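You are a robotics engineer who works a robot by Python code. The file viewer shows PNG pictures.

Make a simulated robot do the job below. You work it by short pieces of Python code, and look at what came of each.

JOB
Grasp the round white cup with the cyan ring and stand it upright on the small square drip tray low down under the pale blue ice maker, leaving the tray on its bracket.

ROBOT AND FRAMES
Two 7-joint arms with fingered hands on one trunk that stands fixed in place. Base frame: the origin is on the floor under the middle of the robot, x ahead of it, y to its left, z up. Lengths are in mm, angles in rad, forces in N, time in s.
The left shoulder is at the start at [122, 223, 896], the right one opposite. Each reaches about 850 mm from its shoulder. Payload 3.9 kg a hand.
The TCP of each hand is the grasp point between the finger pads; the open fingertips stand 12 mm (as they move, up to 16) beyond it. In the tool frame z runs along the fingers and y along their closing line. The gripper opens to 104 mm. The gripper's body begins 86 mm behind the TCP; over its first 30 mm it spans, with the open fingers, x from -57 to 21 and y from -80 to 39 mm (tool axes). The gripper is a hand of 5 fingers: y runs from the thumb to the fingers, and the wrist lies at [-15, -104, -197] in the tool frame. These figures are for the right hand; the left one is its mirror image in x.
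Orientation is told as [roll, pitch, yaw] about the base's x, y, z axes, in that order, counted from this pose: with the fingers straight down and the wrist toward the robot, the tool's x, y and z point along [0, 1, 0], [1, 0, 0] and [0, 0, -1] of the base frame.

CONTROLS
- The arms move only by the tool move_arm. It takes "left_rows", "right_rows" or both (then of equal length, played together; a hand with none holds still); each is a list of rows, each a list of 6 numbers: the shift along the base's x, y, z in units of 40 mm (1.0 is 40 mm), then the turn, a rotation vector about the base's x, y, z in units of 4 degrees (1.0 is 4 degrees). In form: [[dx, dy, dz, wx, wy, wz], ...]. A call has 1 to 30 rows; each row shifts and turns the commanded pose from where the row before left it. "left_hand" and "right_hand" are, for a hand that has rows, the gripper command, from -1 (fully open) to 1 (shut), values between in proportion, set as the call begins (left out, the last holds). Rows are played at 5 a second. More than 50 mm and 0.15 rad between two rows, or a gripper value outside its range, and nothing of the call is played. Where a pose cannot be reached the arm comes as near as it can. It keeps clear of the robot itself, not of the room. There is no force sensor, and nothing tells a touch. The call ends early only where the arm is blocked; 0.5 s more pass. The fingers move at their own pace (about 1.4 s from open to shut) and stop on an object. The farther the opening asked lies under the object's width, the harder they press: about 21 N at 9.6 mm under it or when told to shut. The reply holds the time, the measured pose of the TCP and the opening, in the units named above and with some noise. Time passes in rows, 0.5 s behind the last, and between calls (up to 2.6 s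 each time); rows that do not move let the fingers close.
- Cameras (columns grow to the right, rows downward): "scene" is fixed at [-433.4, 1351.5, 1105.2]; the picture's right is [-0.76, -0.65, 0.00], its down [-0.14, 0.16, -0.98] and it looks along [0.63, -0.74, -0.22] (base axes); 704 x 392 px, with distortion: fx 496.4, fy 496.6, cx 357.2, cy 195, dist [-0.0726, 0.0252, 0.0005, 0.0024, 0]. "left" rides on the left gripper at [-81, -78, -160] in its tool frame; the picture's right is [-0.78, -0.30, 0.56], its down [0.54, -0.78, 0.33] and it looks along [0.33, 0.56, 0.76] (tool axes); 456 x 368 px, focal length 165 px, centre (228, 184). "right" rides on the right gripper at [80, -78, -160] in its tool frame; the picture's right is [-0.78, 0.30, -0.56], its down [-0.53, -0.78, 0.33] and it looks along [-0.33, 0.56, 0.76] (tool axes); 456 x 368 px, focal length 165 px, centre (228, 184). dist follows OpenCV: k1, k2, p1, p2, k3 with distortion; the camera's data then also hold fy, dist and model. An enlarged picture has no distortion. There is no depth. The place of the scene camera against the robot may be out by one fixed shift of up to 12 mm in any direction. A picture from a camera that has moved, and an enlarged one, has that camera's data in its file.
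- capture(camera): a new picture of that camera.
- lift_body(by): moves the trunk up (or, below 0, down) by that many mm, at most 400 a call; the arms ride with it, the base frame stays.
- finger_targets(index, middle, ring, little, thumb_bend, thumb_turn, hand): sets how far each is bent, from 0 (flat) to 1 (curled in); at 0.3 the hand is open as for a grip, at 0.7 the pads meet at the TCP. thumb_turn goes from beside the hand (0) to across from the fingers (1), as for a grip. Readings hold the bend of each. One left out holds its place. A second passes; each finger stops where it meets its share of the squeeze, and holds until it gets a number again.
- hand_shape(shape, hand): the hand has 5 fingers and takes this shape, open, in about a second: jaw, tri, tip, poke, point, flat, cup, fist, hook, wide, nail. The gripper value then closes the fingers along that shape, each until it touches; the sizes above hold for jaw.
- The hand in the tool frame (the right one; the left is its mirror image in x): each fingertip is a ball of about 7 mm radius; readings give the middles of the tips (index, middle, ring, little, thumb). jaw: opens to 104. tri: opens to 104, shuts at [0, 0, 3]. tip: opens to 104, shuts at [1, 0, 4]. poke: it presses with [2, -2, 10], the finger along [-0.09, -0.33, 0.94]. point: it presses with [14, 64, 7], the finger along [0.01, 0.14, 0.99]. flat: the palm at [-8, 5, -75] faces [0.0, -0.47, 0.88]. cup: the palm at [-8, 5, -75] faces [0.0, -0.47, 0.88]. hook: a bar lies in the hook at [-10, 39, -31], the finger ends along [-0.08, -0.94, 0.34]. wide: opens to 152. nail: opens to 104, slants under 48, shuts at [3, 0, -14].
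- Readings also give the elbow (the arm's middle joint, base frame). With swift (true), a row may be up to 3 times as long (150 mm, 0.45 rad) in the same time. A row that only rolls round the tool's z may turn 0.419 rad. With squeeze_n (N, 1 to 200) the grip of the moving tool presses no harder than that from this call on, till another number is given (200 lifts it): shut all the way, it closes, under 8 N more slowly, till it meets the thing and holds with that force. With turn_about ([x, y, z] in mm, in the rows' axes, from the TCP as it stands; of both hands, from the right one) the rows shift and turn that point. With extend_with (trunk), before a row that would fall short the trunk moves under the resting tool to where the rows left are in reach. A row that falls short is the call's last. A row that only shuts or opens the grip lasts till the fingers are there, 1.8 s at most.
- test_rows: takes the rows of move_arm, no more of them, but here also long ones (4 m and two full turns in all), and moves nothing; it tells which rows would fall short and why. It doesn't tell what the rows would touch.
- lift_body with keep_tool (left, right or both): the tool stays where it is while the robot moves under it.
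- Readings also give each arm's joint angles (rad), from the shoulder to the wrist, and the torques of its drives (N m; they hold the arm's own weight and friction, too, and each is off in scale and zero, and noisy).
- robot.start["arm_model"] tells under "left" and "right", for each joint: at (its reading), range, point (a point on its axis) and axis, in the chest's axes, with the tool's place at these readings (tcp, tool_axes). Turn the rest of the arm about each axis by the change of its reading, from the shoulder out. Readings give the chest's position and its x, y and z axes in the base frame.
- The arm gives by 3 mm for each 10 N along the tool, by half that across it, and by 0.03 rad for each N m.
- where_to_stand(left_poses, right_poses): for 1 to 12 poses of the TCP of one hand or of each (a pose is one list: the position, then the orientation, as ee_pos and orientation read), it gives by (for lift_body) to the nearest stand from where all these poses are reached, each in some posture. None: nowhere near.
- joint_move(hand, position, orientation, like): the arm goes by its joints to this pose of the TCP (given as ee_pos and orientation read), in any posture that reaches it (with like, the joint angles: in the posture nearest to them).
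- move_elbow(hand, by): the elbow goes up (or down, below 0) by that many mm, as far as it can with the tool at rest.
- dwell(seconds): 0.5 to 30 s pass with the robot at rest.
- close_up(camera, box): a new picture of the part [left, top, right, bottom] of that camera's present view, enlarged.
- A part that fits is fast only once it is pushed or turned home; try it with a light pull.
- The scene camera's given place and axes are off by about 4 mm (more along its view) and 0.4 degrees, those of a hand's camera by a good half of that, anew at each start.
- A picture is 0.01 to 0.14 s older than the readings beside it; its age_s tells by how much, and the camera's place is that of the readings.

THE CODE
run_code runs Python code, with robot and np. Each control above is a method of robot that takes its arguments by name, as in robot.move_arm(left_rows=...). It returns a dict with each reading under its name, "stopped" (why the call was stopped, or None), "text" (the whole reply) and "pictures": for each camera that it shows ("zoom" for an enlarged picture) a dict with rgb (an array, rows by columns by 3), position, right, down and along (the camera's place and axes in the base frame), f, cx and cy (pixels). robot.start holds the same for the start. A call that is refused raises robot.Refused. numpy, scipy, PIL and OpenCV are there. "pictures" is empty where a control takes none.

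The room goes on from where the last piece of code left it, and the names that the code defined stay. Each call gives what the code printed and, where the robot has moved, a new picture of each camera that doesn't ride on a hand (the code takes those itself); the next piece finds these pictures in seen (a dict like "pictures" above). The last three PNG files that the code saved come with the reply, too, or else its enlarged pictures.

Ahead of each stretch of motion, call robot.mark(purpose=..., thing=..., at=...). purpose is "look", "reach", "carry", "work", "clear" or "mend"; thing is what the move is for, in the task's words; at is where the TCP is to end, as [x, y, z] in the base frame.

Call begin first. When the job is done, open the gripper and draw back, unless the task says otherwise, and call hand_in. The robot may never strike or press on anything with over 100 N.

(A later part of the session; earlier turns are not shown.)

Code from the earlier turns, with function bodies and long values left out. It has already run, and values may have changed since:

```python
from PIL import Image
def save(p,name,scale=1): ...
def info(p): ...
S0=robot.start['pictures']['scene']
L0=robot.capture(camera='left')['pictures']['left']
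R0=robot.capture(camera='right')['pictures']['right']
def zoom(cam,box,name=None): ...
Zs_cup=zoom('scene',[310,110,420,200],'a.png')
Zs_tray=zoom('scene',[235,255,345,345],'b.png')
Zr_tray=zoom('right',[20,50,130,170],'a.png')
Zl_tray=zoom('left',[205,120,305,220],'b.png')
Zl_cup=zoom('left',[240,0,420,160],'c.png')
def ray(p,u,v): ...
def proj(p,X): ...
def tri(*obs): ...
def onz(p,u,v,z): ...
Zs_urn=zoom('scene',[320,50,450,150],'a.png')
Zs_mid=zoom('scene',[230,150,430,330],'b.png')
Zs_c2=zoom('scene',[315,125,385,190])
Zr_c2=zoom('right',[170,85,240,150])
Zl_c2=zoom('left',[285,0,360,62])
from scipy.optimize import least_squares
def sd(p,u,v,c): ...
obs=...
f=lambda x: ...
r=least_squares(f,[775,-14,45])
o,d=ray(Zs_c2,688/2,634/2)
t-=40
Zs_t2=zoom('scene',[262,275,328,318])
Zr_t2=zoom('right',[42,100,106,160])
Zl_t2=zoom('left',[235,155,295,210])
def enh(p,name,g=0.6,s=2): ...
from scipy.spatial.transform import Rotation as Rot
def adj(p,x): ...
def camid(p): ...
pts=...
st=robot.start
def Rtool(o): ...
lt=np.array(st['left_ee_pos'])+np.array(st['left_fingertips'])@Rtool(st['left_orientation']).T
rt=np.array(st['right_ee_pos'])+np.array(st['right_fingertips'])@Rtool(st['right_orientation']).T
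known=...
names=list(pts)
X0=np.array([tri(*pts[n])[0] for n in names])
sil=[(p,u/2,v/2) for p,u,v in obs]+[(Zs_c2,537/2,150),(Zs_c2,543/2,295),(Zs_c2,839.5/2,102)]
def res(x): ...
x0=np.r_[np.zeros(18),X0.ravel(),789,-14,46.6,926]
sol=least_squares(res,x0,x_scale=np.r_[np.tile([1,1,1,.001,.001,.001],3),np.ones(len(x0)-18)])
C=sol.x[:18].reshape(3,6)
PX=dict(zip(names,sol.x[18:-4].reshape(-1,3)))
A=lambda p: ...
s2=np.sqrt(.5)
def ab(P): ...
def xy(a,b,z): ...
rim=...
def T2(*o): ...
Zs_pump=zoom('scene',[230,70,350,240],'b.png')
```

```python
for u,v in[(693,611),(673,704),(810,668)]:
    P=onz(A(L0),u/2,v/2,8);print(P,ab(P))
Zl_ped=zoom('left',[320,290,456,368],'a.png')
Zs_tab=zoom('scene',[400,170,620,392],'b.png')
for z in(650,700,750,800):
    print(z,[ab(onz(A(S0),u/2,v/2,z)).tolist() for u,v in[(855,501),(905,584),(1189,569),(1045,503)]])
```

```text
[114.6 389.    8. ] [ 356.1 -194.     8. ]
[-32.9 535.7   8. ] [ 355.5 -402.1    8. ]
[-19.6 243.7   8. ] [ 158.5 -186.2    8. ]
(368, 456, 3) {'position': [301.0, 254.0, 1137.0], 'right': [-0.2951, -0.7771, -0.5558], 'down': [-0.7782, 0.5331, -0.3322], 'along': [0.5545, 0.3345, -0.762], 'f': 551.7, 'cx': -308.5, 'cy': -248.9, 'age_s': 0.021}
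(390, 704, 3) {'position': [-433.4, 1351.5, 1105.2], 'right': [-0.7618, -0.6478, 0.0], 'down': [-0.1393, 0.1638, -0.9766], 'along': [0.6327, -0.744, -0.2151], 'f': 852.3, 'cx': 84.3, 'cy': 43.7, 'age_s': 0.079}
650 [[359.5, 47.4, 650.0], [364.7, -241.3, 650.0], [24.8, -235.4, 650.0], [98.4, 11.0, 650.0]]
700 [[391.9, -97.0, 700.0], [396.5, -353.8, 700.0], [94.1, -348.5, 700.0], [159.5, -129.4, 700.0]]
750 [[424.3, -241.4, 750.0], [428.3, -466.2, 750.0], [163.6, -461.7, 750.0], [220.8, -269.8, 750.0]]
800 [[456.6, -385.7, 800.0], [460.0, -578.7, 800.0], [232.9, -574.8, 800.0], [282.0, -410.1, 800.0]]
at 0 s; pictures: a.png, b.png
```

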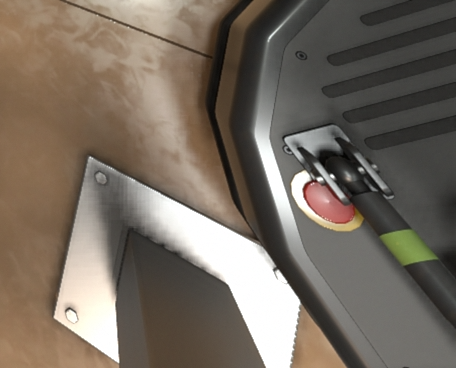

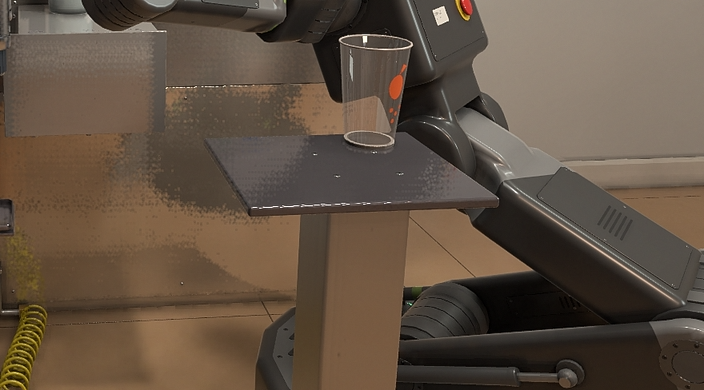

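```python
M=st['arm_model']['left']
def chest(r): return np.array(r['chest position']),np.array(r['chest axes']).T
CH=chest(st)
def fk(q,ch=None):
    cp,cR=ch or CH
    R=np.eye(3);t=np.zeros(3);P=[]
    for i in range(7):
        p=np.array(M['point'][i]);a=np.array(M['axis'][i]);a=a/np.linalg.norm(a)
        P.append(R@p+t)
        Ri=Rot.from_rotvec(a*(q[i]-M['at'][i])).as_matrix()
        t=R@(p-Ri@p)+t;R=R@Ri
    T=R@np.array(M['tcp'])+t;RT=R@np.array(M['tool_axes']).T
    return cp+cR@T,cR@RT,np.array([cp+cR@p for p in P])
q0=np.array(st['left_joint angles']);print([np.round(v,2) for v in fk(q0)])
def RH(h,pitch):
    h=np.radians(h);p=np.radians(pitch)
    z=np.array([np.cos(h)*np.cos(p),np.sin(h)*np.cos(p),-np.sin(p)]);y=np.array([-np.sin(h),np.cos(h),0])
    return np.stack([np.cross(y,z),y,z],1)
R00=np.array([[0,1,0],[1,0,0],[0,0,-1.]])
def ori(R): return Rot.from_matrix(R@R00.T).as_euler('xyz')
def rows_of(Ps,Rs):
    return [list(np.r_[(Ps[i+1]-Ps[i])/40,np.degrees(Rot.from_matrix(Rs[i+1]@Rs[i].T).as_rotvec())/4]) for i in range(len(Ps)-1)]
cup=np.array([789.3,-14.7,772.]);tray=xy(744.5,231,445)
print(tray)
P0=np.array(st['left_ee_pos']);Ro0=Rtool(st['left_orientation'])
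Rg=RH(-28,10)
Ps=[P0,xy(500,430,890),cup+[0,0,93],cup+[0,0,120],xy(535,250,890),xy(590,231,565),tray+[0,0,120],tray+[0,0,93]]
Rs=[Ro0,Rg,Rg,Rg,RH(-28,10),RH(-5,10),RH(-5,10),RH(-5,10)]
r=robot.test_rows(left_rows=rows_of(Ps,Rs));print(r)
```

```text
[array([375.67, 333.85, 976.57]), array([[-0.,  1.,  0.],
       [ 1.,  0., -0.],
       [-0.,  0., -1.]]), array([[ 122.27,  153.5 ,  895.05],
       [ 122.24,  223.  ,  894.96],
       [ 141.96,  318.71,  905.98],
       [ 195.73,  538.26,  949.55],
       [ 225.03,  487.49, 1029.16],
       [ 271.2 ,  348.82, 1173.78],
       [ 304.25,  348.84, 1129.84]])]
[689.78266505 363.09933214 445.        ]
{'stopped': None, 'text': 'left hand would fall short: row 4, 5 (row 4: joint 4 at its end (1 is at the shoulder); short by 26.0 mm and 0.0 rad; another posture of the arm reaches the last pose; with extend_with the robot looks for a place from which the rows are in reach)\nleft fingertips at the last pose, as now bent (base frame): [[699.0, 419.0, 545.0], [697.0, 420.0, 528.0], [690.0, 421.0, 512.0], [669.0, 420.0, 501.0], [687.0, 302.0, 539.0]]', 'left hand would fall short': 'row 4, 5 (row 4: joint 4 at its end (1 is at the shoulder); short by 26.0 mm and 0.0 rad; another posture of the arm reaches the last pose; with extend_with the robot looks for a place from which the rows are in reach)', 'left fingertips at the last pose, as now bent (base frame)': [[699.0, 419.0, 545.0], [697.0, 420.0, 528.0], [690.0, 421.0, 512.0], [669.0, 420.0, 501.0], [687.0, 302.0, 539.0]], 'pictures': {}}
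at 0 s; pictures: scene
```

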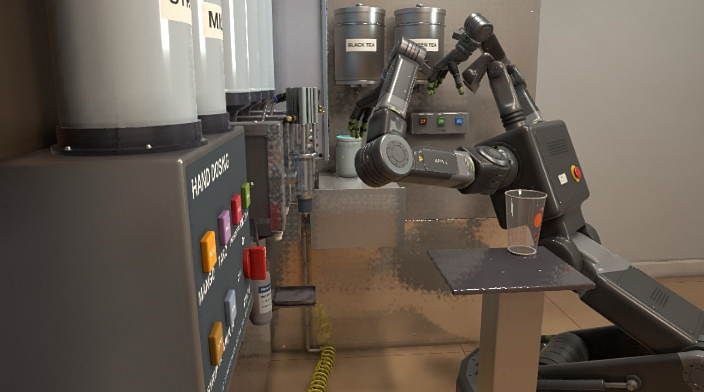

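```python
lo,hi=np.array(M['range']).T
def ik(P,R,qs,w=0.02,qn=None):
    qn=qs if qn is None else qn
    def f(q):
        T,RT,_=fk(q);return np.r_[(T-P)/100,Rot.from_matrix(RT@R.T).as_rotvec()*2,w*(q-qn)]
    s=least_squares(f,np.clip(qs,lo+1e-4,hi-1e-4),bounds=(lo,hi));return s.x,np.linalg.norm(s.fun[:6])*100
def dS(q): P=fk(q)[2];return np.linalg.norm(P[5]-P[1])
for q4 in(2.513,2.4,2.3,2.133,1,0.5,0.035):
    q=q0.copy();q[3]=q4;print(q4,round(dS(q)))
from scipy.spatial.transform import Slerp
def track(Ps,Rs,q,n=8,show=True):
    out=[]
    for i in range(len(Ps)-1):
        sl=Slerp([0,1],Rot.from_matrix([Rs[i],Rs[i+1]]))
        for t in np.linspace(0,1,n+1)[1:]:
            q,e=ik(Ps[i]*(1-t)+Ps[i+1]*t,sl(t).as_matrix(),q);out.append(q)
            if show and (t==1 or t==.5): 
                J=fk(q)[2];print(i,t,np.round(q,2),'err',round(e,1),'elbow ab',ab(J[3]),'wrist',ab(J[5]),round(dS(q)))
    return out
for pitch,hm in[(15,-45),(20,-10)]:
    print('---',pitch,hm)
    Rg=RH(-30,pitch)
    Ps=[P0,xy(500,430,900),cup+[0,0,93],cup+[0,0,120],xy(535,255,890),xy(570,231,740),xy(600,231,565),tray+[0,0,120],tray+[0,0,93]]
    Rs=[Ro0,Rg,Rg,Rg,RH(hm,pitch),RH(-20,pitch),RH(-5,pitch),RH(-5,pitch),RH(-5,pitch)]
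    track(Ps,Rs,q0)
    print(robot.test_rows(left_rows=rows_of(Ps,Rs))['text'])
```

```text
2.513 234
2.4 267
2.3 295
2.133 340
1 572
0.5 620
0.035 631
--- 15 -45
0 0.5 [ 2.22  1.13 -1.09  2.37  1.2  -1.56  1.88] err 0.0 elbow ab [ 554.3 -168.7  940.6] wrist [ 411.5   68.4 1064.1] 276
0 1.0 [ 1.92  0.47 -1.36  2.06  0.21 -1.76  2.83] err 0.0 elbow ab [549.1  49.1 879.5] wrist [348.8 269.3 936.6] 359
1 0.5 [ 1.9   0.35 -1.4   1.77  0.16 -1.58  2.83] err 0.0 elbow ab [532.   84.9 873. ] wrist [372.7 338.5 919.1] 430
1 1.0 [ 1.89  0.2  -1.42  1.43  0.13 -1.39  2.82] err 0.0 elbow ab [504.8 126.6 869. ] wrist [396.5 407.8 901.6] 503
2 0.5 [ 1.91  0.19 -1.41  1.43  0.15 -1.39  2.8 ] err 0.0 elbow ab [504.7 127.4 876.1] wrist [396.5 407.8 915.1] 503
2 1.0 [ 1.93  0.19 -1.4   1.42  0.17 -1.4   2.78] err 0.0 elbow ab [504.5 128.2 883.2] wrist [396.5 407.8 928.6] 504
3 0.5 [ 1.88  0.69 -1.35  2.1   0.25 -1.45  2.77] err 0.0 elbow ab [568.  -21.9 874. ] wrist [412.5 232.7 927.6] 349
3 1.0 [ 1.84  1.32 -1.27  2.51  0.42 -1.12  2.73] err 3.0 elbow ab [ 536.2 -220.9  887.1] wrist [434.   61.6 927.9] 234
4 0.5 [ 1.57  1.21 -1.33  2.51  0.01 -1.39  2.91] err 9.1 elbow ab [ 544.4 -194.   844.9] wrist [416.2  80.6 849.5] 234
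4 1.0 [ 1.3   1.06 -1.36  2.44 -0.29 -1.66  3.  ] err 0.0 elbow ab [ 539.  -166.5  786.8] wrist [393.2  99.  776.6] 255
5 0.5 [ 0.92  0.88 -1.16  2.21 -0.56 -1.63  3.  ] err 0.0 elbow ab [ 496.7 -160.9  705.5] wrist [392.5 123.2 689.1] 320
5 1.0 [ 0.62  0.63 -0.89  1.91 -0.81 -1.48  3.  ] err 0.0 elbow ab [ 421.1 -151.3  630.5] wrist [395.1 149.3 601.6] 397
6 0.5 [ 0.66  0.66 -0.77  1.77 -0.73 -1.29  3.  ] err 0.0 elbow ab [ 436.1 -149.7  640.6] wrist [467.3 149.3 601.6] 430
6 1.0 [ 0.74  0.67 -0.69  1.58 -0.67 -1.1   3.  ] err 0.0 elbow ab [ 452.6 -137.   650.2] wrist [539.6 149.3 601.6] 471
7 0.5 [ 0.71  0.63 -0.64  1.54 -0.72 -1.05  3.  ] err 0.0 elbow ab [ 440.8 -132.6  639.6] wrist [539.6 149.3 588.1] 480
7 1.0 [ 0.68  0.58 -0.59  1.5  -0.77 -1.01  3.  ] err 0.0 elbow ab [ 428.2 -127.3  629.1] wrist [539.6 149.3 574.6] 489
left hand would fall short: row 5, 6 (row 5: joint 4 at its end (1 is at the shoulder); short by 156.0 mm and 0.436 rad; another posture of the arm reaches the last pose; with extend_with the robot looks for a place from which the rows are in reach)
left fingertips at the last pose, as now bent (base frame): [[699.0, 419.0, 545.0], [696.0, 420.0, 528.0], [688.0, 422.0, 512.0], [665.0, 420.0, 503.0], [687.0, 302.0, 539.0]]
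--- 20 -10
0 0.5 [ 2.24  1.09 -1.1   2.34  1.22 -1.61  1.87] err 0.0 elbow ab [ 556.2 -159.3  945.8] wrist [ 410.5   75.  1071.3] 283
0 1.0 [ 1.97  0.46 -1.36  2.04  0.33 -1.78  2.79] err 0.0 elbow ab [548.5  51.7 895.1] wrist [349.8 273.1 953.4] 365
1 0.5 [ 1.95  0.34 -1.4   1.75  0.27 -1.6   2.77] err 0.0 elbow ab [531.1  87.8 887.9] wrist [373.7 342.3 935.9] 435
1 1.0 [ 1.93  0.19 -1.43  1.4   0.24 -1.41  2.75] err 0.0 elbow ab [503.3 129.8 882.8] wrist [397.6 411.6 918.4] 507
2 0.5 [ 1.96  0.18 -1.42  1.4   0.26 -1.41  2.73] err 0.0 elbow ab [503.  130.5 889.9] wrist [397.6 411.6 931.9] 508
2 1.0 [ 1.98  0.18 -1.4   1.39  0.28 -1.42  2.71] err 0.0 elbow ab [502.4 131.3 897.1] wrist [397.6 411.6 945.4] 509
3 0.5 [ 1.96  0.47 -1.38  1.99  0.29 -1.88  2.83] err 0.0 elbow ab [549.9  48.1 891.4] wrist [366.2 283.3 944.4] 378
3 1.0 [ 2.12  0.87 -1.48  2.46  0.5  -2.01  3.  ] err 23.1 elbow ab [570.6 -79.5 928.5] wrist [362.9 140.5 947.6] 248
4 0.5 [ 1.8   0.91 -1.5   2.5   0.16 -1.99  3.  ] err 0.0 elbow ab [569.3 -95.  857.1] wrist [366.8 130.3 868.4] 238
4 1.0 [ 1.49  1.06 -1.49  2.45 -0.14 -1.7   3.  ] err 0.0 elbow ab [ 550.2 -156.9  813.1] wrist [394.9 102.6 793.4] 252
5 0.5 [ 1.08  0.92 -1.29  2.24 -0.41 -1.7   3.  ] err 0.0 elbow ab [ 517.  -149.7  730.3] wrist [394.6 126.5 705.9] 312
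5 1.0 [ 0.76  0.71 -1.05  1.95 -0.64 -1.59  3.  ] err 0.0 elbow ab [ 456.  -142.9  654.8] wrist [397.6 152.3 618.4] 387
6 0.5 [ 0.8   0.76 -0.94  1.81 -0.55 -1.39  3.  ] err 0.0 elbow ab [ 469.9 -146.6  669. ] wrist [469.8 152.3 618.4] 421
6 1.0 [ 0.88  0.77 -0.89  1.62 -0.48 -1.2   3.  ] err 0.0 elbow ab [ 484.5 -138.5  681.9] wrist [542.1 152.3 618.4] 464
7 0.5 [ 0.84  0.74 -0.85  1.58 -0.53 -1.17  3.  ] err 0.0 elbow ab [ 475.4 -135.9  671.2] wrist [542.1 152.3 604.9] 472
7 1.0 [ 0.81  0.7  -0.81  1.54 -0.57 -1.13  3.  ] err 0.0 elbow ab [ 465.6 -132.7  660.7] wrist [542.1 152.3 591.4] 481
left hand would fall short: row 4, 5 (row 4: joint 6, 7 at its end (1 is at the shoulder); short by 86.0 mm and 0.105 rad; another posture of the arm reaches the last pose; with extend_with the robot looks for a place from which the rows are in reach)
left fingertips at the last pose, as now bent (base frame): [[700.0, 419.0, 544.0], [695.0, 420.0, 528.0], [685.0, 422.0, 513.0], [662.0, 421.0, 506.0], [687.0, 302.0, 539.0]]
at 0 s; pictures: scene
```

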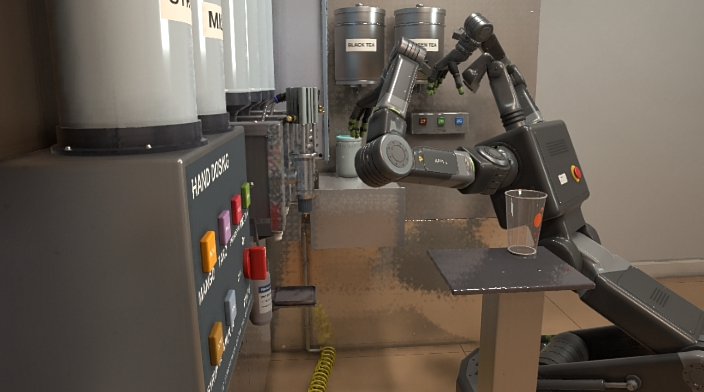

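```python
def segd(P,Q,boxes,n=25):
    best={}
    for t in np.linspace(0,1,n):
        X=ab(P*(1-t)+Q*t)
        for k,(l,h) in boxes.items():
            d=np.linalg.norm(np.maximum(0,np.maximum(np.array(l)-X,X-np.array(h))))
            best[k]=min(best.get(k,1e9),d)
    return best
print('ice left edge',[ab(ray(A(L0),u/2,v/2)[0]+ray(A(L0),u/2,v/2)[1]*(630-ab(ray(A(L0),u/2,v/2)[0])[0])/((ray(A(L0),u/2,v/2)[1][:2].sum())*s2)) for u,v in[(0,178),(305,325),(440,330),(523,95),(470,5),(497,65),(470,132),(438,80)]])
boxes={'table':([125,-415,710],[415,-165,728]),'clearcup':([140,-250,725],[240,-150,870]),'ice':([625,-20,850],[900,445,1500]),'pumps':([635,-500,740],[900,0,1100]),'shelf':([373,330,565],[690,660,779]),'chute':([720,200,637],[880,265,860])}
def report(qs):
    b={}
    for q in qs:
        J=fk(q)[2]
        for nm,(P,Q) in{'upper':(J[1],J[3]),'fore':(J[3],J[5])}.items():
            for k,d in segd(P,Q,boxes).items(): b[nm+'-'+k]=min(b.get(nm+'-'+k,1e9),round(d))
    qs=np.array(qs);print({k:v for k,v in b.items() if v<130},'min',qs.min(0).round(2),'max',qs.max(0).round(2))
CH0=chest(st)
for by,dx,pt in[(100,-10,20),(100,-45,12),(140,-30,14)]:
  CH=(CH0[0]+[dx,0,by],Rot.from_euler('y',pt,degrees=True).as_matrix())
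  qq,_=ik(P0,Ro0,q0)
  for pitch in(15,25):
    print('---',by,dx,pt,pitch)
    Rg=RH(-30,pitch)
    Ps=[P0,xy(500,430,900),cup+[0,0,93],cup+[0,0,120],xy(535,255,890),xy(570,231,740),xy(620,231,565),tray+[0,0,120],tray+[0,0,93]]
    Rs=[Ro0,Rg,Rg,Rg,RH(-35,pitch),RH(-25,pitch),RH(-5,pitch),RH(-5,pitch),RH(-5,pitch)]
    report(track(Ps,Rs,qq,n=4,show=(by==100 and dx==-10)))
CH=CH0
```

```text
ice left edge [array([ 630. ,   62.7, 1162.6]), array([ 630. ,   62.1, 1025.5]), array([630. , 118.8, 894.1]), array([630. , 416.5, 904.8]), array([ 630. ,  394.1, 1009.1]), array([630. , 394.5, 955.5]), array([630. , 309.3, 955. ]), array([ 630. ,  308.2, 1008.1])]
--- 100 -10 20 15
0 0.5 [ 1.96  1.22 -1.3   2.5   0.86 -1.37  2.02] err 0.0 elbow ab [ 542.4 -199.2 1008.7] wrist [ 411.5   68.4 1064.1] 237
0 1.0 [ 1.61  0.48 -1.43  2.02 -0.05 -1.67  2.89] err 0.0 elbow ab [534.3  31.2 908.3] wrist [348.8 269.3 936.6] 369
1 0.5 [ 1.62  0.34 -1.44  1.71 -0.06 -1.49  2.9 ] err 0.0 elbow ab [515.5  71.5 906.3] wrist [372.7 338.5 919.1] 445
1 1.0 [ 1.63  0.17 -1.45  1.34 -0.07 -1.29  2.92] err 0.0 elbow ab [485.4 118.1 907.4] wrist [396.5 407.8 901.6] 520
2 0.5 [ 1.65  0.18 -1.44  1.35 -0.05 -1.3   2.9 ] err 0.0 elbow ab [487.2 118.6 913.9] wrist [396.5 407.8 915.1] 517
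2 1.0 [ 1.67  0.18 -1.43  1.36 -0.03 -1.31  2.88] err 0.0 elbow ab [488.8 119.2 920.5] wrist [396.5 407.8 928.6] 515
3 0.5 [ 1.59  0.63 -1.43  2.03 -0.04 -1.49  2.9 ] err 0.0 elbow ab [549.  -17.4 912.5] wrist [397.3 244.6 927.6] 366
3 1.0 [ 1.5   1.15 -1.45  2.5  -0.1  -1.4   2.97] err 0.0 elbow ab [ 542.5 -184.6  939.1] wrist [398.4  81.7 926.6] 237
4 0.5 [ 1.1   1.1  -1.29  2.38 -0.38 -1.38  3.  ] err 0.0 elbow ab [ 521.1 -194.6  880.2] wrist [401.3  82.3 851.6] 271
4 1.0 [ 0.69  0.97 -1.02  2.2  -0.6  -1.29  3.  ] err 0.0 elbow ab [ 476.7 -208.1  814.1] wrist [405.4  84.1 776.6] 321
5 0.5 [ 0.45  0.67 -0.78  1.89 -0.84 -1.19  3.  ] err 0.0 elbow ab [ 402.8 -184.7  734.7] wrist [407.4 114.9 689.1] 401
5 1.0 [ 0.28  0.1  -0.23  1.5  -1.36 -0.78  3.  ] err 0.2 elbow ab [255.3 -99.  670.4] wrist [415.1 149.3 601.9] 489
6 0.5 [ 0.4   0.13 -0.14  1.36 -1.32 -0.67  3.  ] err 0.0 elbow ab [291.3 -79.  673.7] wrist [477.3 149.3 601.6] 515
6 1.0 [ 0.54  0.05  0.1   1.17 -1.46 -0.45  3.  ] err 0.2 elbow ab [310.1 -32.5 680.6] wrist [539.6 149.2 601.9] 547
7 0.5 [ 0.56 -0.02  0.21  1.14 -1.57 -0.37  3.  ] err 5.0 elbow ab [300.  -14.6 681.5] wrist [540.1 148.9 595. ] 552
7 1.0 [ 0.57 -0.01  0.22  1.11 -1.57 -0.37  3.  ] err 10.2 elbow ab [302.1 -13.2 682.2] wrist [540.8 148.5 588.7] 557
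{'upper-table': 7, 'upper-clearcup': 56, 'upper-ice': 76, 'upper-pumps': 71, 'fore-table': 5, 'fore-clearcup': 76, 'fore-ice': 76, 'fore-pumps': 71, 'fore-shelf': 123} min [ 0.28 -0.02 -1.45  1.11 -1.57 -1.67  1.35] max [ 2.18  1.48  0.22  2.5   1.4  -0.37  3.  ]
--- 100 -10 20 25
0 0.5 [ 2.01  1.16 -1.3   2.47  0.95 -1.47  1.97] err 0.0 elbow ab [ 549.  -180.1 1016.2] wrist [ 409.6   81.7 1078.2] 248
0 1.0 [ 1.71  0.46 -1.44  2.    0.18 -1.72  2.8 ] err 0.0 elbow ab [538.   41.5 939.2] wrist [351.2 278.3 969.8] 375
1 0.5 [ 1.71  0.33 -1.46  1.69  0.16 -1.54  2.78] err 0.0 elbow ab [518.3  80.9 935.5] wrist [375.1 347.5 952.3] 449
1 1.0 [ 1.72  0.16 -1.47  1.31  0.15 -1.34  2.76] err 0.0 elbow ab [486.7 126.7 934.1] wrist [398.9 416.8 934.8] 524
2 0.5 [ 1.74  0.16 -1.46  1.32  0.17 -1.35  2.75] err 0.0 elbow ab [487.9 127.1 940.9] wrist [399.  416.8 948.3] 522
2 1.0 [ 1.76  0.16 -1.44  1.33  0.19 -1.36  2.73] err 0.0 elbow ab [488.9 127.7 947.7] wrist [399.  416.8 961.8] 521
3 0.5 [ 1.7   0.61 -1.44  2.02  0.19 -1.54  2.77] err 0.0 elbow ab [553.   -6.7 939.8] wrist [399.3 253.7 960.8] 371
3 1.0 [ 1.64  1.13 -1.44  2.5   0.18 -1.46  2.81] err 0.0 elbow ab [ 549.2 -172.9  956.5] wrist [400.   90.9 959.8] 237
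4 0.5 [ 1.46  1.11 -1.56  2.42 -0.1  -1.47  2.95] err 0.0 elbow ab [ 543.  -174.8  925.8] wrist [403.7  91.3 884.8] 262
4 1.0 [ 1.13  1.05 -1.43  2.26 -0.32 -1.44  3.  ] err 0.0 elbow ab [ 523.2 -180.7  872.5] wrist [408.6  92.8 809.8] 306
5 0.5 [ 0.78  0.83 -1.15  1.97 -0.51 -1.43  3.  ] err 0.0 elbow ab [ 475.6 -165.7  789.2] wrist [412.  123.  722.3] 383
5 1.0 [ 0.56  0.53 -0.85  1.6  -0.75 -1.29  3.  ] err 0.0 elbow ab [ 397.8 -134.5  716.6] wrist [421.  156.4 634.8] 469
6 0.5 [ 0.63  0.55 -0.8   1.46 -0.69 -1.15  3.  ] err 0.0 elbow ab [ 418.  -124.8  727.3] wrist [483.3 156.4 634.8] 497
6 1.0 [ 0.73  0.55 -0.75  1.28 -0.66 -0.99  3.  ] err 0.0 elbow ab [ 436.  -106.9  737.6] wrist [545.5 156.4 634.8] 530
7 0.5 [ 0.7   0.5  -0.69  1.22 -0.72 -0.93  3.  ] err 0.0 elbow ab [423.5 -99.8 727.8] wrist [545.5 156.4 621.3] 540
7 1.0 [ 0.67  0.45 -0.61  1.16 -0.8  -0.88  3.  ] err 0.0 elbow ab [409.8 -91.1 718.3] wrist [545.5 156.4 607.8] 549
{'upper-table': 30, 'upper-clearcup': 80, 'upper-ice': 72, 'upper-pumps': 70, 'fore-table': 30, 'fore-ice': 72, 'fore-pumps': 70} min [ 0.56  0.16 -1.56  1.16 -0.8  -1.72  1.36] max [ 2.18  1.44 -0.61  2.5   1.4  -0.88  3.  ]
--- 100 -45 12 15
{'upper-table': 9, 'upper-clearcup': 36, 'upper-ice': 103, 'upper-pumps': 95, 'fore-table': 7, 'fore-clearcup': 86, 'fore-ice': 103, 'fore-pumps': 95, 'fore-shelf': 123} min [ 0.23 -0.05 -1.44  0.97 -1.57 -1.57  1.34] max [ 2.03  1.42  0.21  2.4   1.32 -0.38  3.  ]
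--- 100 -45 12 25
{'upper-table': 32, 'upper-clearcup': 59, 'upper-ice': 98, 'upper-pumps': 94, 'fore-table': 32, 'fore-ice': 98, 'fore-pumps': 94} min [ 0.49  0.1  -1.57  0.97 -0.9  -1.61  1.34] max [ 2.04  1.38 -0.53  2.38  1.33 -0.77  3.  ]
--- 140 -30 14 15
{'upper-table': 19, 'upper-clearcup': 35, 'upper-ice': 96, 'upper-pumps': 87, 'fore-table': 17, 'fore-clearcup': 36, 'fore-ice': 96, 'fore-pumps': 87, 'fore-shelf': 123} min [ 0.19 -0.1  -1.48  0.93 -1.57 -1.57  1.39] max [ 2.03  1.5   0.23  2.49  1.22 -0.36  3.  ]
--- 140 -30 14 25
{'upper-table': 42, 'upper-clearcup': 65, 'upper-ice': 91, 'upper-pumps': 84, 'fore-table': 42, 'fore-clearcup': 104, 'fore-ice': 91, 'fore-pumps': 84} min [ 0.39  0.04 -1.58  0.84 -1.55 -1.62  1.39] max [ 2.04  1.46  0.14  2.48  1.23 -0.44  3.  ]
at 0 s; pictures: none, as the robot has not moved
```

```python
def RG(h,pitch,roll):
    # roll>0: finger side up (pronation)
    R=RH(h,pitch);Rr=Rot.from_rotvec(R[:,2]*np.radians(roll)).as_matrix()@R
    return Rr
print(RG(0,0,12).round(2))
def quick(by,dx,pt,pitch,roll,hm,hd,hf,show=False):
    global CH
    CH=(CH0[0]+[dx,0,by],Rot.from_euler('y',pt,degrees=True).as_matrix())
    qq,_=ik(P0,Ro0,q0)
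    G=lambda h:RG(h,pitch,roll)
    Ps=[P0,xy(500,430,900),cup+[0,0,93],cup+[0,0,120],xy(540,260,890),xy(580,235,740),xy(625,231,565),tray+[0,0,120],tray+[0,0,93]]
    Rs=[Ro0,G(-30),G(-30),G(-30),G(hm),G(hd),G(hf),G(hf),G(hf)]
    print((by,dx,pt,pitch,roll,hm,hd,hf),end=' ')
    report(track(Ps,Rs,qq,n=4,show=show));CH=CH0
for tr in[(0,0,23.6),(60,-15,19),(110,-30,15)]:
    for pitch,roll in[(20,12),(25,12),(30,15)]:
        for hs in[(-30,-15,0),(-20,0,10)]:
            quick(*tr,pitch,roll,*hs)
```

```text
[[ 0.    0.    1.  ]
 [ 0.21  0.98  0.  ]
 [-0.98  0.21  0.  ]]
(0, 0, 23.6, 20, 12, -30, -15, 0) {'upper-table': 53, 'upper-clearcup': 78, 'upper-ice': 62, 'upper-pumps': 63, 'fore-table': 86, 'fore-ice': 62, 'fore-pumps': 63, 'fore-shelf': 110} min [ 0.87  0.21 -1.58  1.44 -0.69 -1.78  1.26] max [ 2.36  1.29 -0.95  2.51  1.6  -1.23  3.  ]
(0, 0, 23.6, 20, 12, -20, 0, 10) {'upper-table': 72, 'upper-clearcup': 78, 'upper-ice': 57, 'upper-pumps': 63, 'fore-table': 102, 'fore-ice': 57, 'fore-pumps': 63, 'fore-shelf': 110} min [ 0.93  0.21 -1.42  1.4  -0.65 -2.01  1.26] max [ 2.36  1.29 -0.98  2.51  1.6  -1.35  3.  ]
(0, 0, 23.6, 25, 12, -30, -15, 0) {'upper-table': 67, 'upper-clearcup': 78, 'upper-ice': 62, 'upper-pumps': 63, 'fore-table': 101, 'fore-ice': 62, 'fore-pumps': 63, 'fore-shelf': 126} min [ 1.03  0.2  -1.63  1.41 -0.49 -1.8   1.26] max [ 2.36  1.27 -0.99  2.51  1.6  -1.31  3.  ]
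(0, 0, 23.6, 25, 12, -20, 0, 10) {'upper-table': 69, 'upper-clearcup': 78, 'upper-ice': 56, 'upper-pumps': 63, 'fore-table': 98, 'fore-ice': 56, 'fore-pumps': 63, 'fore-shelf': 126} min [ 0.87  0.2  -1.81  1.41 -0.64 -2.01  1.26] max [ 2.36  1.27 -0.98  2.5   1.6  -1.37  3.  ]
(0, 0, 23.6, 30, 15, -30, -15, 0) {'upper-table': 90, 'upper-clearcup': 79, 'upper-ice': 62, 'upper-pumps': 63, 'fore-table': 126, 'fore-ice': 62, 'fore-pumps': 63} min [ 1.22  0.2  -1.67  1.39 -0.34 -1.79  1.24] max [ 2.37  1.25 -0.99  2.51  1.6  -1.35  3.  ]
(0, 0, 23.6, 30, 15, -20, 0, 10) {'upper-table': 76, 'upper-clearcup': 79, 'upper-ice': 56, 'upper-pumps': 63, 'fore-table': 106, 'fore-ice': 56, 'fore-pumps': 63, 'fore-shelf': 129} min [ 0.97  0.2  -1.88  1.39 -0.51 -2.01  1.24] max [ 2.37  1.25 -0.99  2.48  1.6  -1.37  3.  ]
(60, -15, 19, 20, 12, -30, -15, 0) {'upper-table': 40, 'upper-clearcup': 73, 'upper-ice': 76, 'upper-pumps': 73, 'fore-table': 42, 'fore-ice': 76, 'fore-pumps': 73, 'fore-shelf': 118} min [ 0.64  0.19 -1.6   1.18 -1.07 -1.67  1.28] max [ 2.2   1.4  -0.55  2.49  1.47 -0.93  3.  ]
(60, -15, 19, 20, 12, -20, 0, 10) {'upper-table': 73, 'upper-clearcup': 79, 'upper-ice': 76, 'upper-pumps': 73, 'fore-table': 78, 'fore-ice': 76, 'fore-pumps': 73, 'fore-shelf': 118} min [ 0.7   0.19 -1.58  1.09 -1.05 -2.01  1.28] max [ 2.2   1.4  -0.57  2.47  1.47 -1.12  3.  ]
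(60, -15, 19, 25, 12, -30, -15, 0) {'upper-table': 53, 'upper-clearcup': 82, 'upper-ice': 74, 'upper-pumps': 72, 'fore-table': 59, 'fore-ice': 74, 'fore-pumps': 72} min [ 0.78  0.19 -1.64  1.24 -0.74 -1.7   1.28] max [ 2.2   1.38 -0.9   2.49  1.48 -1.1   3.  ]
(60, -15, 19, 25, 12, -20, 0, 10) {'upper-table': 79, 'upper-clearcup': 85, 'upper-ice': 73, 'upper-pumps': 72, 'fore-table': 83, 'fore-ice': 73, 'fore-pumps': 72, 'fore-shelf': 129} min [ 0.82  0.19 -1.58  1.15 -0.7  -2.01  1.28] max [ 2.2   1.38 -0.91  2.47  1.48 -1.28  3.  ]
(60, -15, 19, 30, 15, -30, -15, 0) {'upper-table': 85, 'upper-clearcup': 90, 'upper-ice': 73, 'upper-pumps': 73, 'fore-table': 92, 'fore-ice': 73, 'fore-pumps': 73} min [ 0.95  0.18 -1.67  1.27 -0.52 -1.7   1.27] max [ 2.21  1.36 -1.14  2.48  1.48 -1.19  3.  ]
(60, -15, 19, 30, 15, -20, 0, 10) {'upper-table': 97, 'upper-clearcup': 92, 'upper-ice': 71, 'upper-pumps': 73, 'fore-table': 105, 'fore-ice': 71, 'fore-pumps': 73, 'fore-shelf': 129} min [ 0.96  0.18 -1.59  1.19 -0.46 -2.01  1.27] max [ 2.21  1.36 -1.14  2.46  1.48 -1.29  3.  ]
(110, -30, 15, 20, 12, -30, -15, 0) {'upper-table': 28, 'upper-clearcup': 59, 'upper-ice': 92, 'upper-pumps': 85, 'fore-table': 28, 'fore-clearcup': 100, 'fore-ice': 92, 'fore-pumps': 85, 'fore-shelf': 119} min [ 0.4   0.09 -1.6   0.94 -1.57 -1.57  1.31] max [ 2.08  1.45 -0.02  2.45  1.31 -0.59  3.  ]
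(110, -30, 15, 20, 12, -20, 0, 10) {'upper-table': 65, 'upper-clearcup': 71, 'upper-ice': 97, 'upper-pumps': 85, 'fore-table': 65, 'fore-clearcup': 114, 'fore-ice': 97, 'fore-pumps': 85, 'fore-shelf': 119} min [ 0.46  0.03 -1.59  0.85 -1.57 -1.9   1.31] max [ 2.08  1.45 -0.02  2.45  1.31 -0.78  3.  ]
(110, -30, 15, 25, 12, -30, -15, 0) {'upper-table': 49, 'upper-clearcup': 76, 'upper-ice': 89, 'upper-pumps': 84, 'fore-table': 49, 'fore-ice': 89, 'fore-pumps': 84} min [ 0.57  0.15 -1.64  0.91 -1.36 -1.61  1.31] max [ 2.08  1.43 -0.25  2.44  1.32 -0.71  3.  ]
(110, -30, 15, 25, 12, -20, 0, 10) {'upper-table': 76, 'upper-clearcup': 82, 'upper-ice': 92, 'upper-pumps': 84, 'fore-table': 76, 'fore-ice': 92, 'fore-pumps': 84, 'fore-shelf': 129} min [ 0.61  0.05 -1.6   0.8  -1.52 -1.93  1.31] max [ 2.08  1.43 -0.08  2.44  1.32 -0.82  3.  ]
(110, -30, 15, 30, 15, -30, -15, 0) {'upper-table': 69, 'upper-clearcup': 95, 'upper-ice': 87, 'upper-pumps': 83, 'fore-table': 69, 'fore-ice': 87, 'fore-pumps': 83} min [ 0.74  0.15 -1.67  0.96 -0.82 -1.61  1.3 ] max [ 2.08  1.42 -0.87  2.44  1.32 -0.96  3.  ]
(110, -30, 15, 30, 15, -20, 0, 10) {'upper-table': 91, 'upper-clearcup': 97, 'upper-ice': 89, 'upper-pumps': 83, 'fore-table': 91, 'fore-ice': 89, 'fore-pumps': 83, 'fore-shelf': 129} min [ 0.76  0.15 -1.63  0.86 -0.79 -1.93  1.3 ] max [ 2.08  1.42 -0.85  2.44  1.32 -1.11  3.  ]
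at 0 s; pictures: none, as the robot has not moved
```

```python
for u,v in[(89,156),(54,318),(131,228),(229,285),(100,177),(71,315),(280,272)]: print((u,v),ab(onz(A(Zl_ped),u,v,8)))
for z in(715,725,735):
    print(z,[ab(onz(A(Zs_tab),u,v,z)).tolist() for u,v in[(205,139),(250,210),(499,201),(315,155),(337,176),(399,174),(369,143)]])
o,d=ray(A(Zs_tab),376,41)
for b in(-180,-200,-220):
    t=(b-ab(o)[1])/((d[0]-d[1])*s2);print(ab(o+t*d))
J=fk(q0)[2];print(proj(A(Zs_cup),J[3]),ab(J[3]))
o,d=ray(A(Zs_cup),306,235);t=(ab(J[3])[1]-ab(o)[1])/((d[0]-d[1])*s2);print('elbow far side',ab(o+t*d))
for nm,p,u,v,b in[('pump edge',Zs_pump,417,80,-200),('brass',Zs_pump,432,90,-50),('ice face',Zs_c2,224,150,250),('panel',Zs_c2,229,20,350),('ice bottom',Zs_c2,215,214,62),('ice bottom',Zs_c2,217,235,420),('spout',Zs_urn,252,172,568)]:
    o,d=ray(A(p),u,v);t=(b-ab(o)[1])/((d[0]-d[1])*s2);print(nm,ab(o+t*d))
```

```text
(89, 156) [ 356.3 -191.     8. ]
(54, 318) [ 355.9 -407.2    8. ]
(131, 228) [ 297.7 -250.     8. ]
(229, 285) [ 199.5 -251.4    8. ]
(100, 177) [ 339.8 -209.7    8. ]
(71, 315) [ 339.2 -390.8    8. ]
(280, 272) [ 159.9 -208.     8. ]
715 [[401.6, -140.0, 715.0], [403.8, -385.4, 715.0], [115.5, -386.6, 715.0], [271.5, -218.0, 715.0], [270.1, -294.0, 715.0], [191.6, -294.6, 715.0], [181.9, -178.3, 715.0]]
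725 [[408.1, -168.9, 725.0], [410.1, -407.9, 725.0], [129.3, -409.2, 725.0], [281.4, -244.9, 725.0], [280.0, -318.9, 725.0], [203.6, -319.5, 725.0], [194.0, -206.2, 725.0]]
735 [[414.6, -197.8, 735.0], [416.6, -430.4, 735.0], [143.2, -431.7, 735.0], [291.1, -271.7, 735.0], [289.8, -343.8, 735.0], [215.5, -344.4, 735.0], [206.3, -234.1, 735.0]]
[ 182.6 -180.   858.6]
[ 191.3 -200.   863.1]
[ 200.  -220.   867.6]
[[437.90704456 220.67685339]] [ 519.  -242.2  949.6]
elbow far side [ 582.7 -242.2  943.7]
pump edge [ 655.3 -200.  1065.8]
brass [ 640.2  -50.  1050.1]
ice face [627.3 250.  912. ]
panel [621.6 350.  969.5]
ice bottom [635.   62.  907.1]
ice bottom [629.4 420.  842.1]
spout [ 507.3  568.  1074.9]
at 0 s; pictures: none, as the robot has not moved
```

```python
Wt=np.array([15,-104,-197.])
S=np.array([122.2,223,895.])
def pose_for_wrist(W,dirv):
    # hand continuing along dirv
    fl=np.array([0,.6,.8]);dirv=dirv/np.linalg.norm(dirv)
    R=Rot.align_vectors([dirv],[fl])[0].as_matrix()
    return list(W-R@Wt)+list(ori(R))
def stand(poses):
    r=robot.where_to_stand(left_poses=[[float(v) for v in p] for p in poses]);return r
for dv in[(0,.3,1),(-.6,.6,.6),(.6,.2,.8),(-.7,.7,0)]:
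    dv=np.array(dv);dv=dv/np.linalg.norm(dv)
    out=[]
    for L in(610,625,640,660,680,700,730,760):
        r=stand([pose_for_wrist(S+dv*L,dv)]);out.append((L,r['text'][:40]))
    print(dv.round(2),out)
```

```text
[0.   0.29 0.96] [(610, 'by: 100.0'), (625, 'by: 100.0'), (640, 'by: 200.0'), (660, 'by: 200.0'), (680, 'by: 200.0'), (700, 'by: 200.0'), (730, 'by: 300.0'), (760, 'by: 300.0')]
[-0.58  0.58  0.58] [(610, 'by: 200.0'), (625, 'by: 200.0'), (640, 'by: 200.0'), (660, 'by: 200.0'), (680, 'by: 300.0'), (700, 'by: 300.0'), (730, 'by: 300.0'), (760, 'by: 300.0')]
[0.59 0.2  0.78] [(610, 'by: 300.0'), (625, 'by: 300.0'), (640, 'by: 300.0'), (660, 'by: 300.0'), (680, 'by: 300.0'), (700, 'by: 300.0'), (730, 'by: None'), (760, 'by: None')]
[-0.71  0.71  0.  ] [(610, 'by: 100.0'), (625, 'by: None'), (640, 'by: None'), (660, 'by: None'), (680, 'by: None'), (700, 'by: None'), (730, 'by: None'), (760, 'by: None')]
at 0 s; pictures: scene
```

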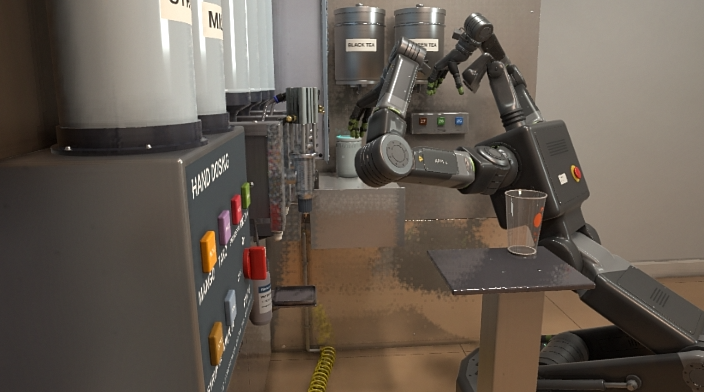

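```python
def lev(W,dv):
    b=stand([pose_for_wrist(W,dv)])['by'];return 999 if b is None or b=='None' else float(b)
bd={0:[],100:[],200:[]}
for dv in[(0,.3,1),(-.5,.6,.6),(.6,.2,.8),(.4,.6,.7),(-.2,.7,.7),(.8,.3,.5)]:
    dv=np.array(dv);dv=dv/np.linalg.norm(dv);o=[]
    for L in bd:
        a,b=400,850
        for _ in range(7):
            m=(a+b)/2
            if lev(S+dv*m,dv)<=L:a=m
            else:b=m
        bd[L].append(S+dv*(a+b)/2);o.append(round((a+b)/2))
    print(dv.round(2),o)
```

```text
[0.   0.29 0.96] [511, 627, 725]
[-0.51  0.61  0.61] [511, 606, 672]
[0.59 0.2  0.78] [511, 563, 595]
[0.4 0.6 0.7] [511, 563, 592]
[-0.2   0.69  0.69] [511, 599, 662]
[0.81 0.3  0.51] [602, 606, 606]
at 0 s; pictures: scene
```

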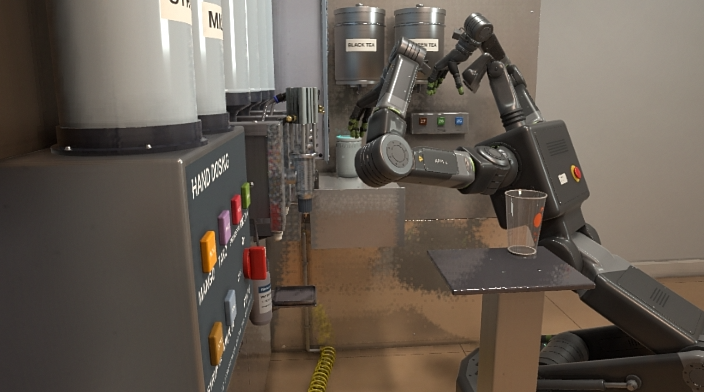

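```python
boxes={'table':([135,-423,715],[416,-182,733]),'clearcup':([155,-270,730],[247,-178,872]),'ice':([627,60,842],[900,445,1500]),'pumps':([642,-500,740],[900,30,1100]),'shelf':([373,330,565],[690,660,779]),'chute':([720,200,637],[880,265,860])}
GH=78
def quick(by,dx,pt,pitch,roll,hm,hd,hf,show=False,hg=-30):
    global CH
    CH=(CH0[0]+[dx,0,by],Rot.from_euler('y',pt,degrees=True).as_matrix())
    qq,_=ik(P0,Ro0,q0)
    G=lambda h:RG(h,pitch,roll)
    Ps=[P0,xy(500,430,890),cup+[0,0,GH],cup+[0,0,GH+28],xy(540,260,772+GH+28),xy(580,235,720),xy(625,231,472+GH),tray+[0,0,GH+27],tray+[0,0,GH]]
    Rs=[Ro0,G(hg),G(hg),G(hg),G(hm),G(hd),G(hf),G(hf),G(hf)]
    print((by,dx,pt,pitch,roll,hm,hd,hf),end=' ')
    report(track(Ps,Rs,qq,n=4,show=show));CH=CH0
for tr in[(48,-21,20),(72,-31,18),(100,-43,16)]:
    for pitch,roll in[(22,15),(27,15)]:
        for hs in[(-25,-8,5),(-20,0,12)]:
            quick(*tr,pitch,roll,*hs)
quick(72,-31,18,25,15,-20,0,10,show=True)
```

```text
(48, -21, 20, 22, 15, -25, -8, 5) {'upper-table': 77, 'upper-clearcup': 94, 'upper-ice': 100, 'upper-pumps': 84, 'fore-table': 82, 'fore-ice': 100, 'fore-pumps': 84, 'fore-shelf': 105} min [ 0.76  0.19 -1.61  1.11 -0.95 -1.81  1.26] max [ 2.21  1.36 -0.73  2.47  1.48 -1.09  3.  ]
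(48, -21, 20, 22, 15, -20, 0, 12) {'upper-table': 97, 'upper-clearcup': 98, 'upper-ice': 100, 'upper-pumps': 84, 'fore-table': 105, 'fore-ice': 100, 'fore-pumps': 84, 'fore-shelf': 105} min [ 0.8   0.19 -1.59  1.04 -0.93 -1.99  1.26] max [ 2.21  1.36 -0.73  2.46  1.48 -1.21  3.  ]
(48, -21, 20, 27, 15, -25, -8, 5) {'upper-table': 87, 'upper-clearcup': 98, 'upper-ice': 98, 'upper-pumps': 84, 'fore-table': 95, 'fore-ice': 98, 'fore-pumps': 84, 'fore-shelf': 121} min [ 0.9   0.18 -1.63  1.17 -0.64 -1.82  1.25] max [ 2.22  1.34 -1.05  2.46  1.48 -1.21  3.  ]
(48, -21, 20, 27, 15, -20, 0, 12) {'upper-table': 105, 'upper-clearcup': 102, 'upper-ice': 98, 'upper-pumps': 84, 'fore-table': 112, 'fore-ice': 98, 'fore-pumps': 84, 'fore-shelf': 121} min [ 0.92  0.18 -1.62  1.1  -0.61 -2.    1.25] max [ 2.22  1.34 -1.04  2.45  1.48 -1.26  3.  ]
(72, -31, 18, 22, 15, -25, -8, 5) {'upper-table': 70, 'upper-clearcup': 88, 'upper-ice': 112, 'upper-pumps': 92, 'fore-table': 72, 'fore-ice': 112, 'fore-pumps': 92, 'fore-shelf': 106} min [ 0.66  0.17 -1.59  0.94 -1.41 -1.77  1.27] max [ 2.14  1.39 -0.25  2.42  1.4  -0.81  3.  ]
(72, -31, 18, 22, 15, -20, 0, 12) {'upper-table': 91, 'upper-clearcup': 94, 'upper-ice': 112, 'upper-pumps': 92, 'fore-table': 94, 'fore-ice': 112, 'fore-pumps': 92, 'fore-shelf': 106} min [ 0.7   0.07 -1.58  0.85 -1.51 -1.93  1.27] max [ 2.14  1.39 -0.14  2.41  1.4  -0.89  3.  ]
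(72, -31, 18, 27, 15, -25, -8, 5) {'upper-table': 84, 'upper-clearcup': 95, 'upper-ice': 109, 'upper-pumps': 91, 'fore-table': 85, 'fore-ice': 109, 'fore-pumps': 91, 'fore-shelf': 124} min [ 0.81  0.16 -1.62  1.01 -0.81 -1.77  1.26] max [ 2.15  1.37 -0.87  2.42  1.41 -1.09  3.  ]
(72, -31, 18, 27, 15, -20, 0, 12) {'upper-table': 105, 'upper-clearcup': 100, 'upper-ice': 109, 'upper-pumps': 91, 'fore-table': 107, 'fore-ice': 109, 'fore-pumps': 91, 'fore-shelf': 124} min [ 0.82  0.16 -1.61  0.92 -0.8  -1.94  1.26] max [ 2.15  1.37 -0.85  2.41  1.41 -1.19  3.  ]
(100, -43, 16, 22, 15, -25, -8, 5) {'upper-table': 65, 'upper-clearcup': 83, 'upper-ice': 128, 'upper-pumps': 101, 'fore-table': 65, 'fore-ice': 128, 'fore-pumps': 101, 'fore-shelf': 106} min [ 0.54  0.08 -1.58  0.81 -1.57 -1.71  1.28] max [ 2.07  1.41 -0.07  2.4   1.31 -0.7   3.  ]
(100, -43, 16, 22, 15, -20, 0, 12) {'upper-table': 91, 'upper-clearcup': 92, 'upper-ice': 128, 'upper-pumps': 101, 'fore-table': 91, 'fore-ice': 128, 'fore-pumps': 101, 'fore-shelf': 106} min [ 0.58  0.03 -1.56  0.74 -1.57 -1.87  1.28] max [ 2.07  1.41 -0.06  2.4   1.31 -0.83  3.  ]
(100, -43, 16, 27, 15, -25, -8, 5) {'upper-table': 82, 'upper-clearcup': 91, 'upper-ice': 123, 'upper-pumps': 100, 'fore-table': 82, 'fore-ice': 123, 'fore-pumps': 100, 'fore-shelf': 124} min [ 0.7   0.13 -1.6   0.76 -1.39 -1.71  1.28] max [ 2.07  1.39 -0.26  2.39  1.31 -0.78  3.  ]
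(100, -43, 16, 27, 15, -20, 0, 12) {'upper-table': 100, 'upper-clearcup': 97, 'upper-ice': 123, 'upper-pumps': 100, 'fore-table': 100, 'fore-ice': 123, 'fore-pumps': 100, 'fore-shelf': 124} min [ 0.72  0.04 -1.58  0.67 -1.54 -1.88  1.28] max [ 2.07  1.39 -0.09  2.39  1.31 -0.85  3.  ]
(72, -31, 18, 25, 15, -20, 0, 10) 0 0.5 [ 1.96  1.14 -1.26  2.4   0.93 -1.42  1.8 ] err 0.0 elbow ab [ 536.1 -189.6  989.6] wrist [ 408.6   74.9 1064.9] 267
0 1.0 [ 1.65  0.49 -1.42  1.97  0.02 -1.58  2.56] err 0.0 elbow ab [525.8  16.6 905.1] wrist [355.5 265.5 935.8] 383
1 0.5 [ 1.65  0.35 -1.44  1.65 -0.   -1.41  2.57] err 0.0 elbow ab [505.6  59.6 900.4] wrist [379.4 334.8 915.8] 458
1 1.0 [ 1.65  0.16 -1.45  1.26 -0.02 -1.2   2.59] err 0.0 elbow ab [472.5 109.  899.1] wrist [403.2 404.  895.8] 533
2 0.5 [ 1.68  0.17 -1.44  1.27 -0.   -1.21  2.57] err 0.0 elbow ab [474.1 109.3 906.1] wrist [403.2 404.  909.8] 531
2 1.0 [ 1.7   0.17 -1.43  1.28  0.02 -1.22  2.55] err 0.0 elbow ab [475.4 109.8 913.1] wrist [403.2 404.  923.8] 530
3 0.5 [ 1.63  0.55 -1.42  1.93  0.   -1.57  2.59] err 0.0 elbow ab [531.1  -2.  901.7] wrist [385.6 263.  923.8] 393
3 1.0 [ 1.56  0.92 -1.42  2.41 -0.02 -1.76  2.64] err 0.0 elbow ab [ 543.5 -124.2  906.8] wrist [369.1 123.1 923.8] 264
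4 0.5 [ 1.41  0.85 -1.53  2.27 -0.22 -1.87  2.78] err 0.0 elbow ab [ 533.9 -110.4  866.5] wrist [368.  142.4 844.8] 303
4 1.0 [ 1.28  0.75 -1.59  2.05 -0.32 -1.94  2.94] err 0.0 elbow ab [518.2 -93.9 826.8] wrist [372.6 164.8 765.7] 361
5 0.5 [ 1.05  0.66 -1.46  1.76 -0.45 -1.82  3.  ] err 0.0 elbow ab [484.  -92.3 771.5] wrist [389.8 181.2 680.8] 432
5 1.0 [ 0.77  0.46 -1.13  1.39 -0.71 -1.59  3.  ] err 0.0 elbow ab [415.6 -84.8 704.9] wrist [408.6 197.9 595.8] 509
6 0.5 [ 0.81  0.47 -1.04  1.25 -0.7  -1.43  3.  ] err 0.0 elbow ab [425.7 -78.4 712.8] wrist [468.3 197.9 595.7] 534
6 1.0 [ 0.86  0.44 -0.94  1.06 -0.73 -1.24  3.  ] err 0.0 elbow ab [431.4 -61.7 718.9] wrist [528.1 197.9 595.8] 564
7 0.5 [ 0.82  0.38 -0.83  1.   -0.83 -1.18  3.  ] err 0.0 elbow ab [415.7 -54.1 707.7] wrist [528.1 197.9 582.3] 573
7 1.0 [ 0.78  0.31 -0.69  0.92 -0.97 -1.1   3.  ] err 0.0 elbow ab [396.7 -43.6 696.4] wrist [528.1 197.9 568.8] 582
{'upper-table': 95, 'upper-clearcup': 96, 'upper-ice': 110, 'upper-pumps': 91, 'fore-table': 98, 'fore-ice': 110, 'fore-pumps': 91, 'fore-shelf': 117} min [ 0.77  0.16 -1.59  0.92 -0.97 -1.94  1.27] max [ 2.15  1.38 -0.69  2.41  1.41 -1.1   3.  ]
at 0 s; pictures: none, as the robot has not moved
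```

```python
pre=xy(503,440,880)
robot.mark(purpose='reach',thing='round white cup with the cyan ring',at=[789.0,-15.0,850.0])
r=robot.lift_body(by=50,keep_tool='left');print(r['stopped'])
r=robot.hand_shape(shape='wide',hand='left');print(r['text'])
cur=r
```

```text
None
time: 2.5
left_ee_pos: [378.2, 334.3, 975.1]
left_orientation: [-0.001, 0.002, 0.0]
left_finger_gap: 150.1
left_shape: wide
left_bend: [0.14, 0.17, 0.16, 0.07, 0.0, 1.0]
left_fingertips: [[-5.7, 82.4, -14.0], [11.5, 82.1, -11.9], [28.7, 79.3, -13.4], [43.8, 72.9, -32.2], [-1.1, -82.4, -14.4]]
left_joint angles: [2.337, 1.468, -1.124, 2.26, 1.726, -1.785, 0.805]
left_joint torques: [5.53, -4.85, 4.11, -3.25, -0.58, 0.63, -0.06]
left_elbow: [136.5, 546.4, 990.4]
right_ee_pos: [429.4, -88.5, 1132.3]
right_orientation: [0.004, 0.0, 0.003]
right_finger_gap: 104.0
right_shape: jaw
right_bend: [0.3, 0.3, 0.3, 0.3, 0.3, 0.97]
right_fingertips: [[5.8, 57.6, 3.0], [-10.6, 59.5, 4.5], [-28.5, 58.9, 0.4], [-42.5, 57.1, -19.4], [0.0, -58.8, 2.2]]
right_joint angles: [2.592, 0.473, -1.15, 1.677, 1.689, -2.009, 1.244]
right_joint torques: [9.21, -0.95, 5.22, -2.13, -0.72, 0.24, -0.09]
right_elbow: [313.0, -355.3, 1163.2]
trunk travel left (down, up): [-100.0, 291.0]
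chest position: [58.7, 0.8, 969.9]
chest axes: [[0.9534, -0.0004, -0.3017], [0.0, 1.0, -0.0013], [0.3017, 0.0012, 0.9534]]
at 2 s; pictures: scene
```

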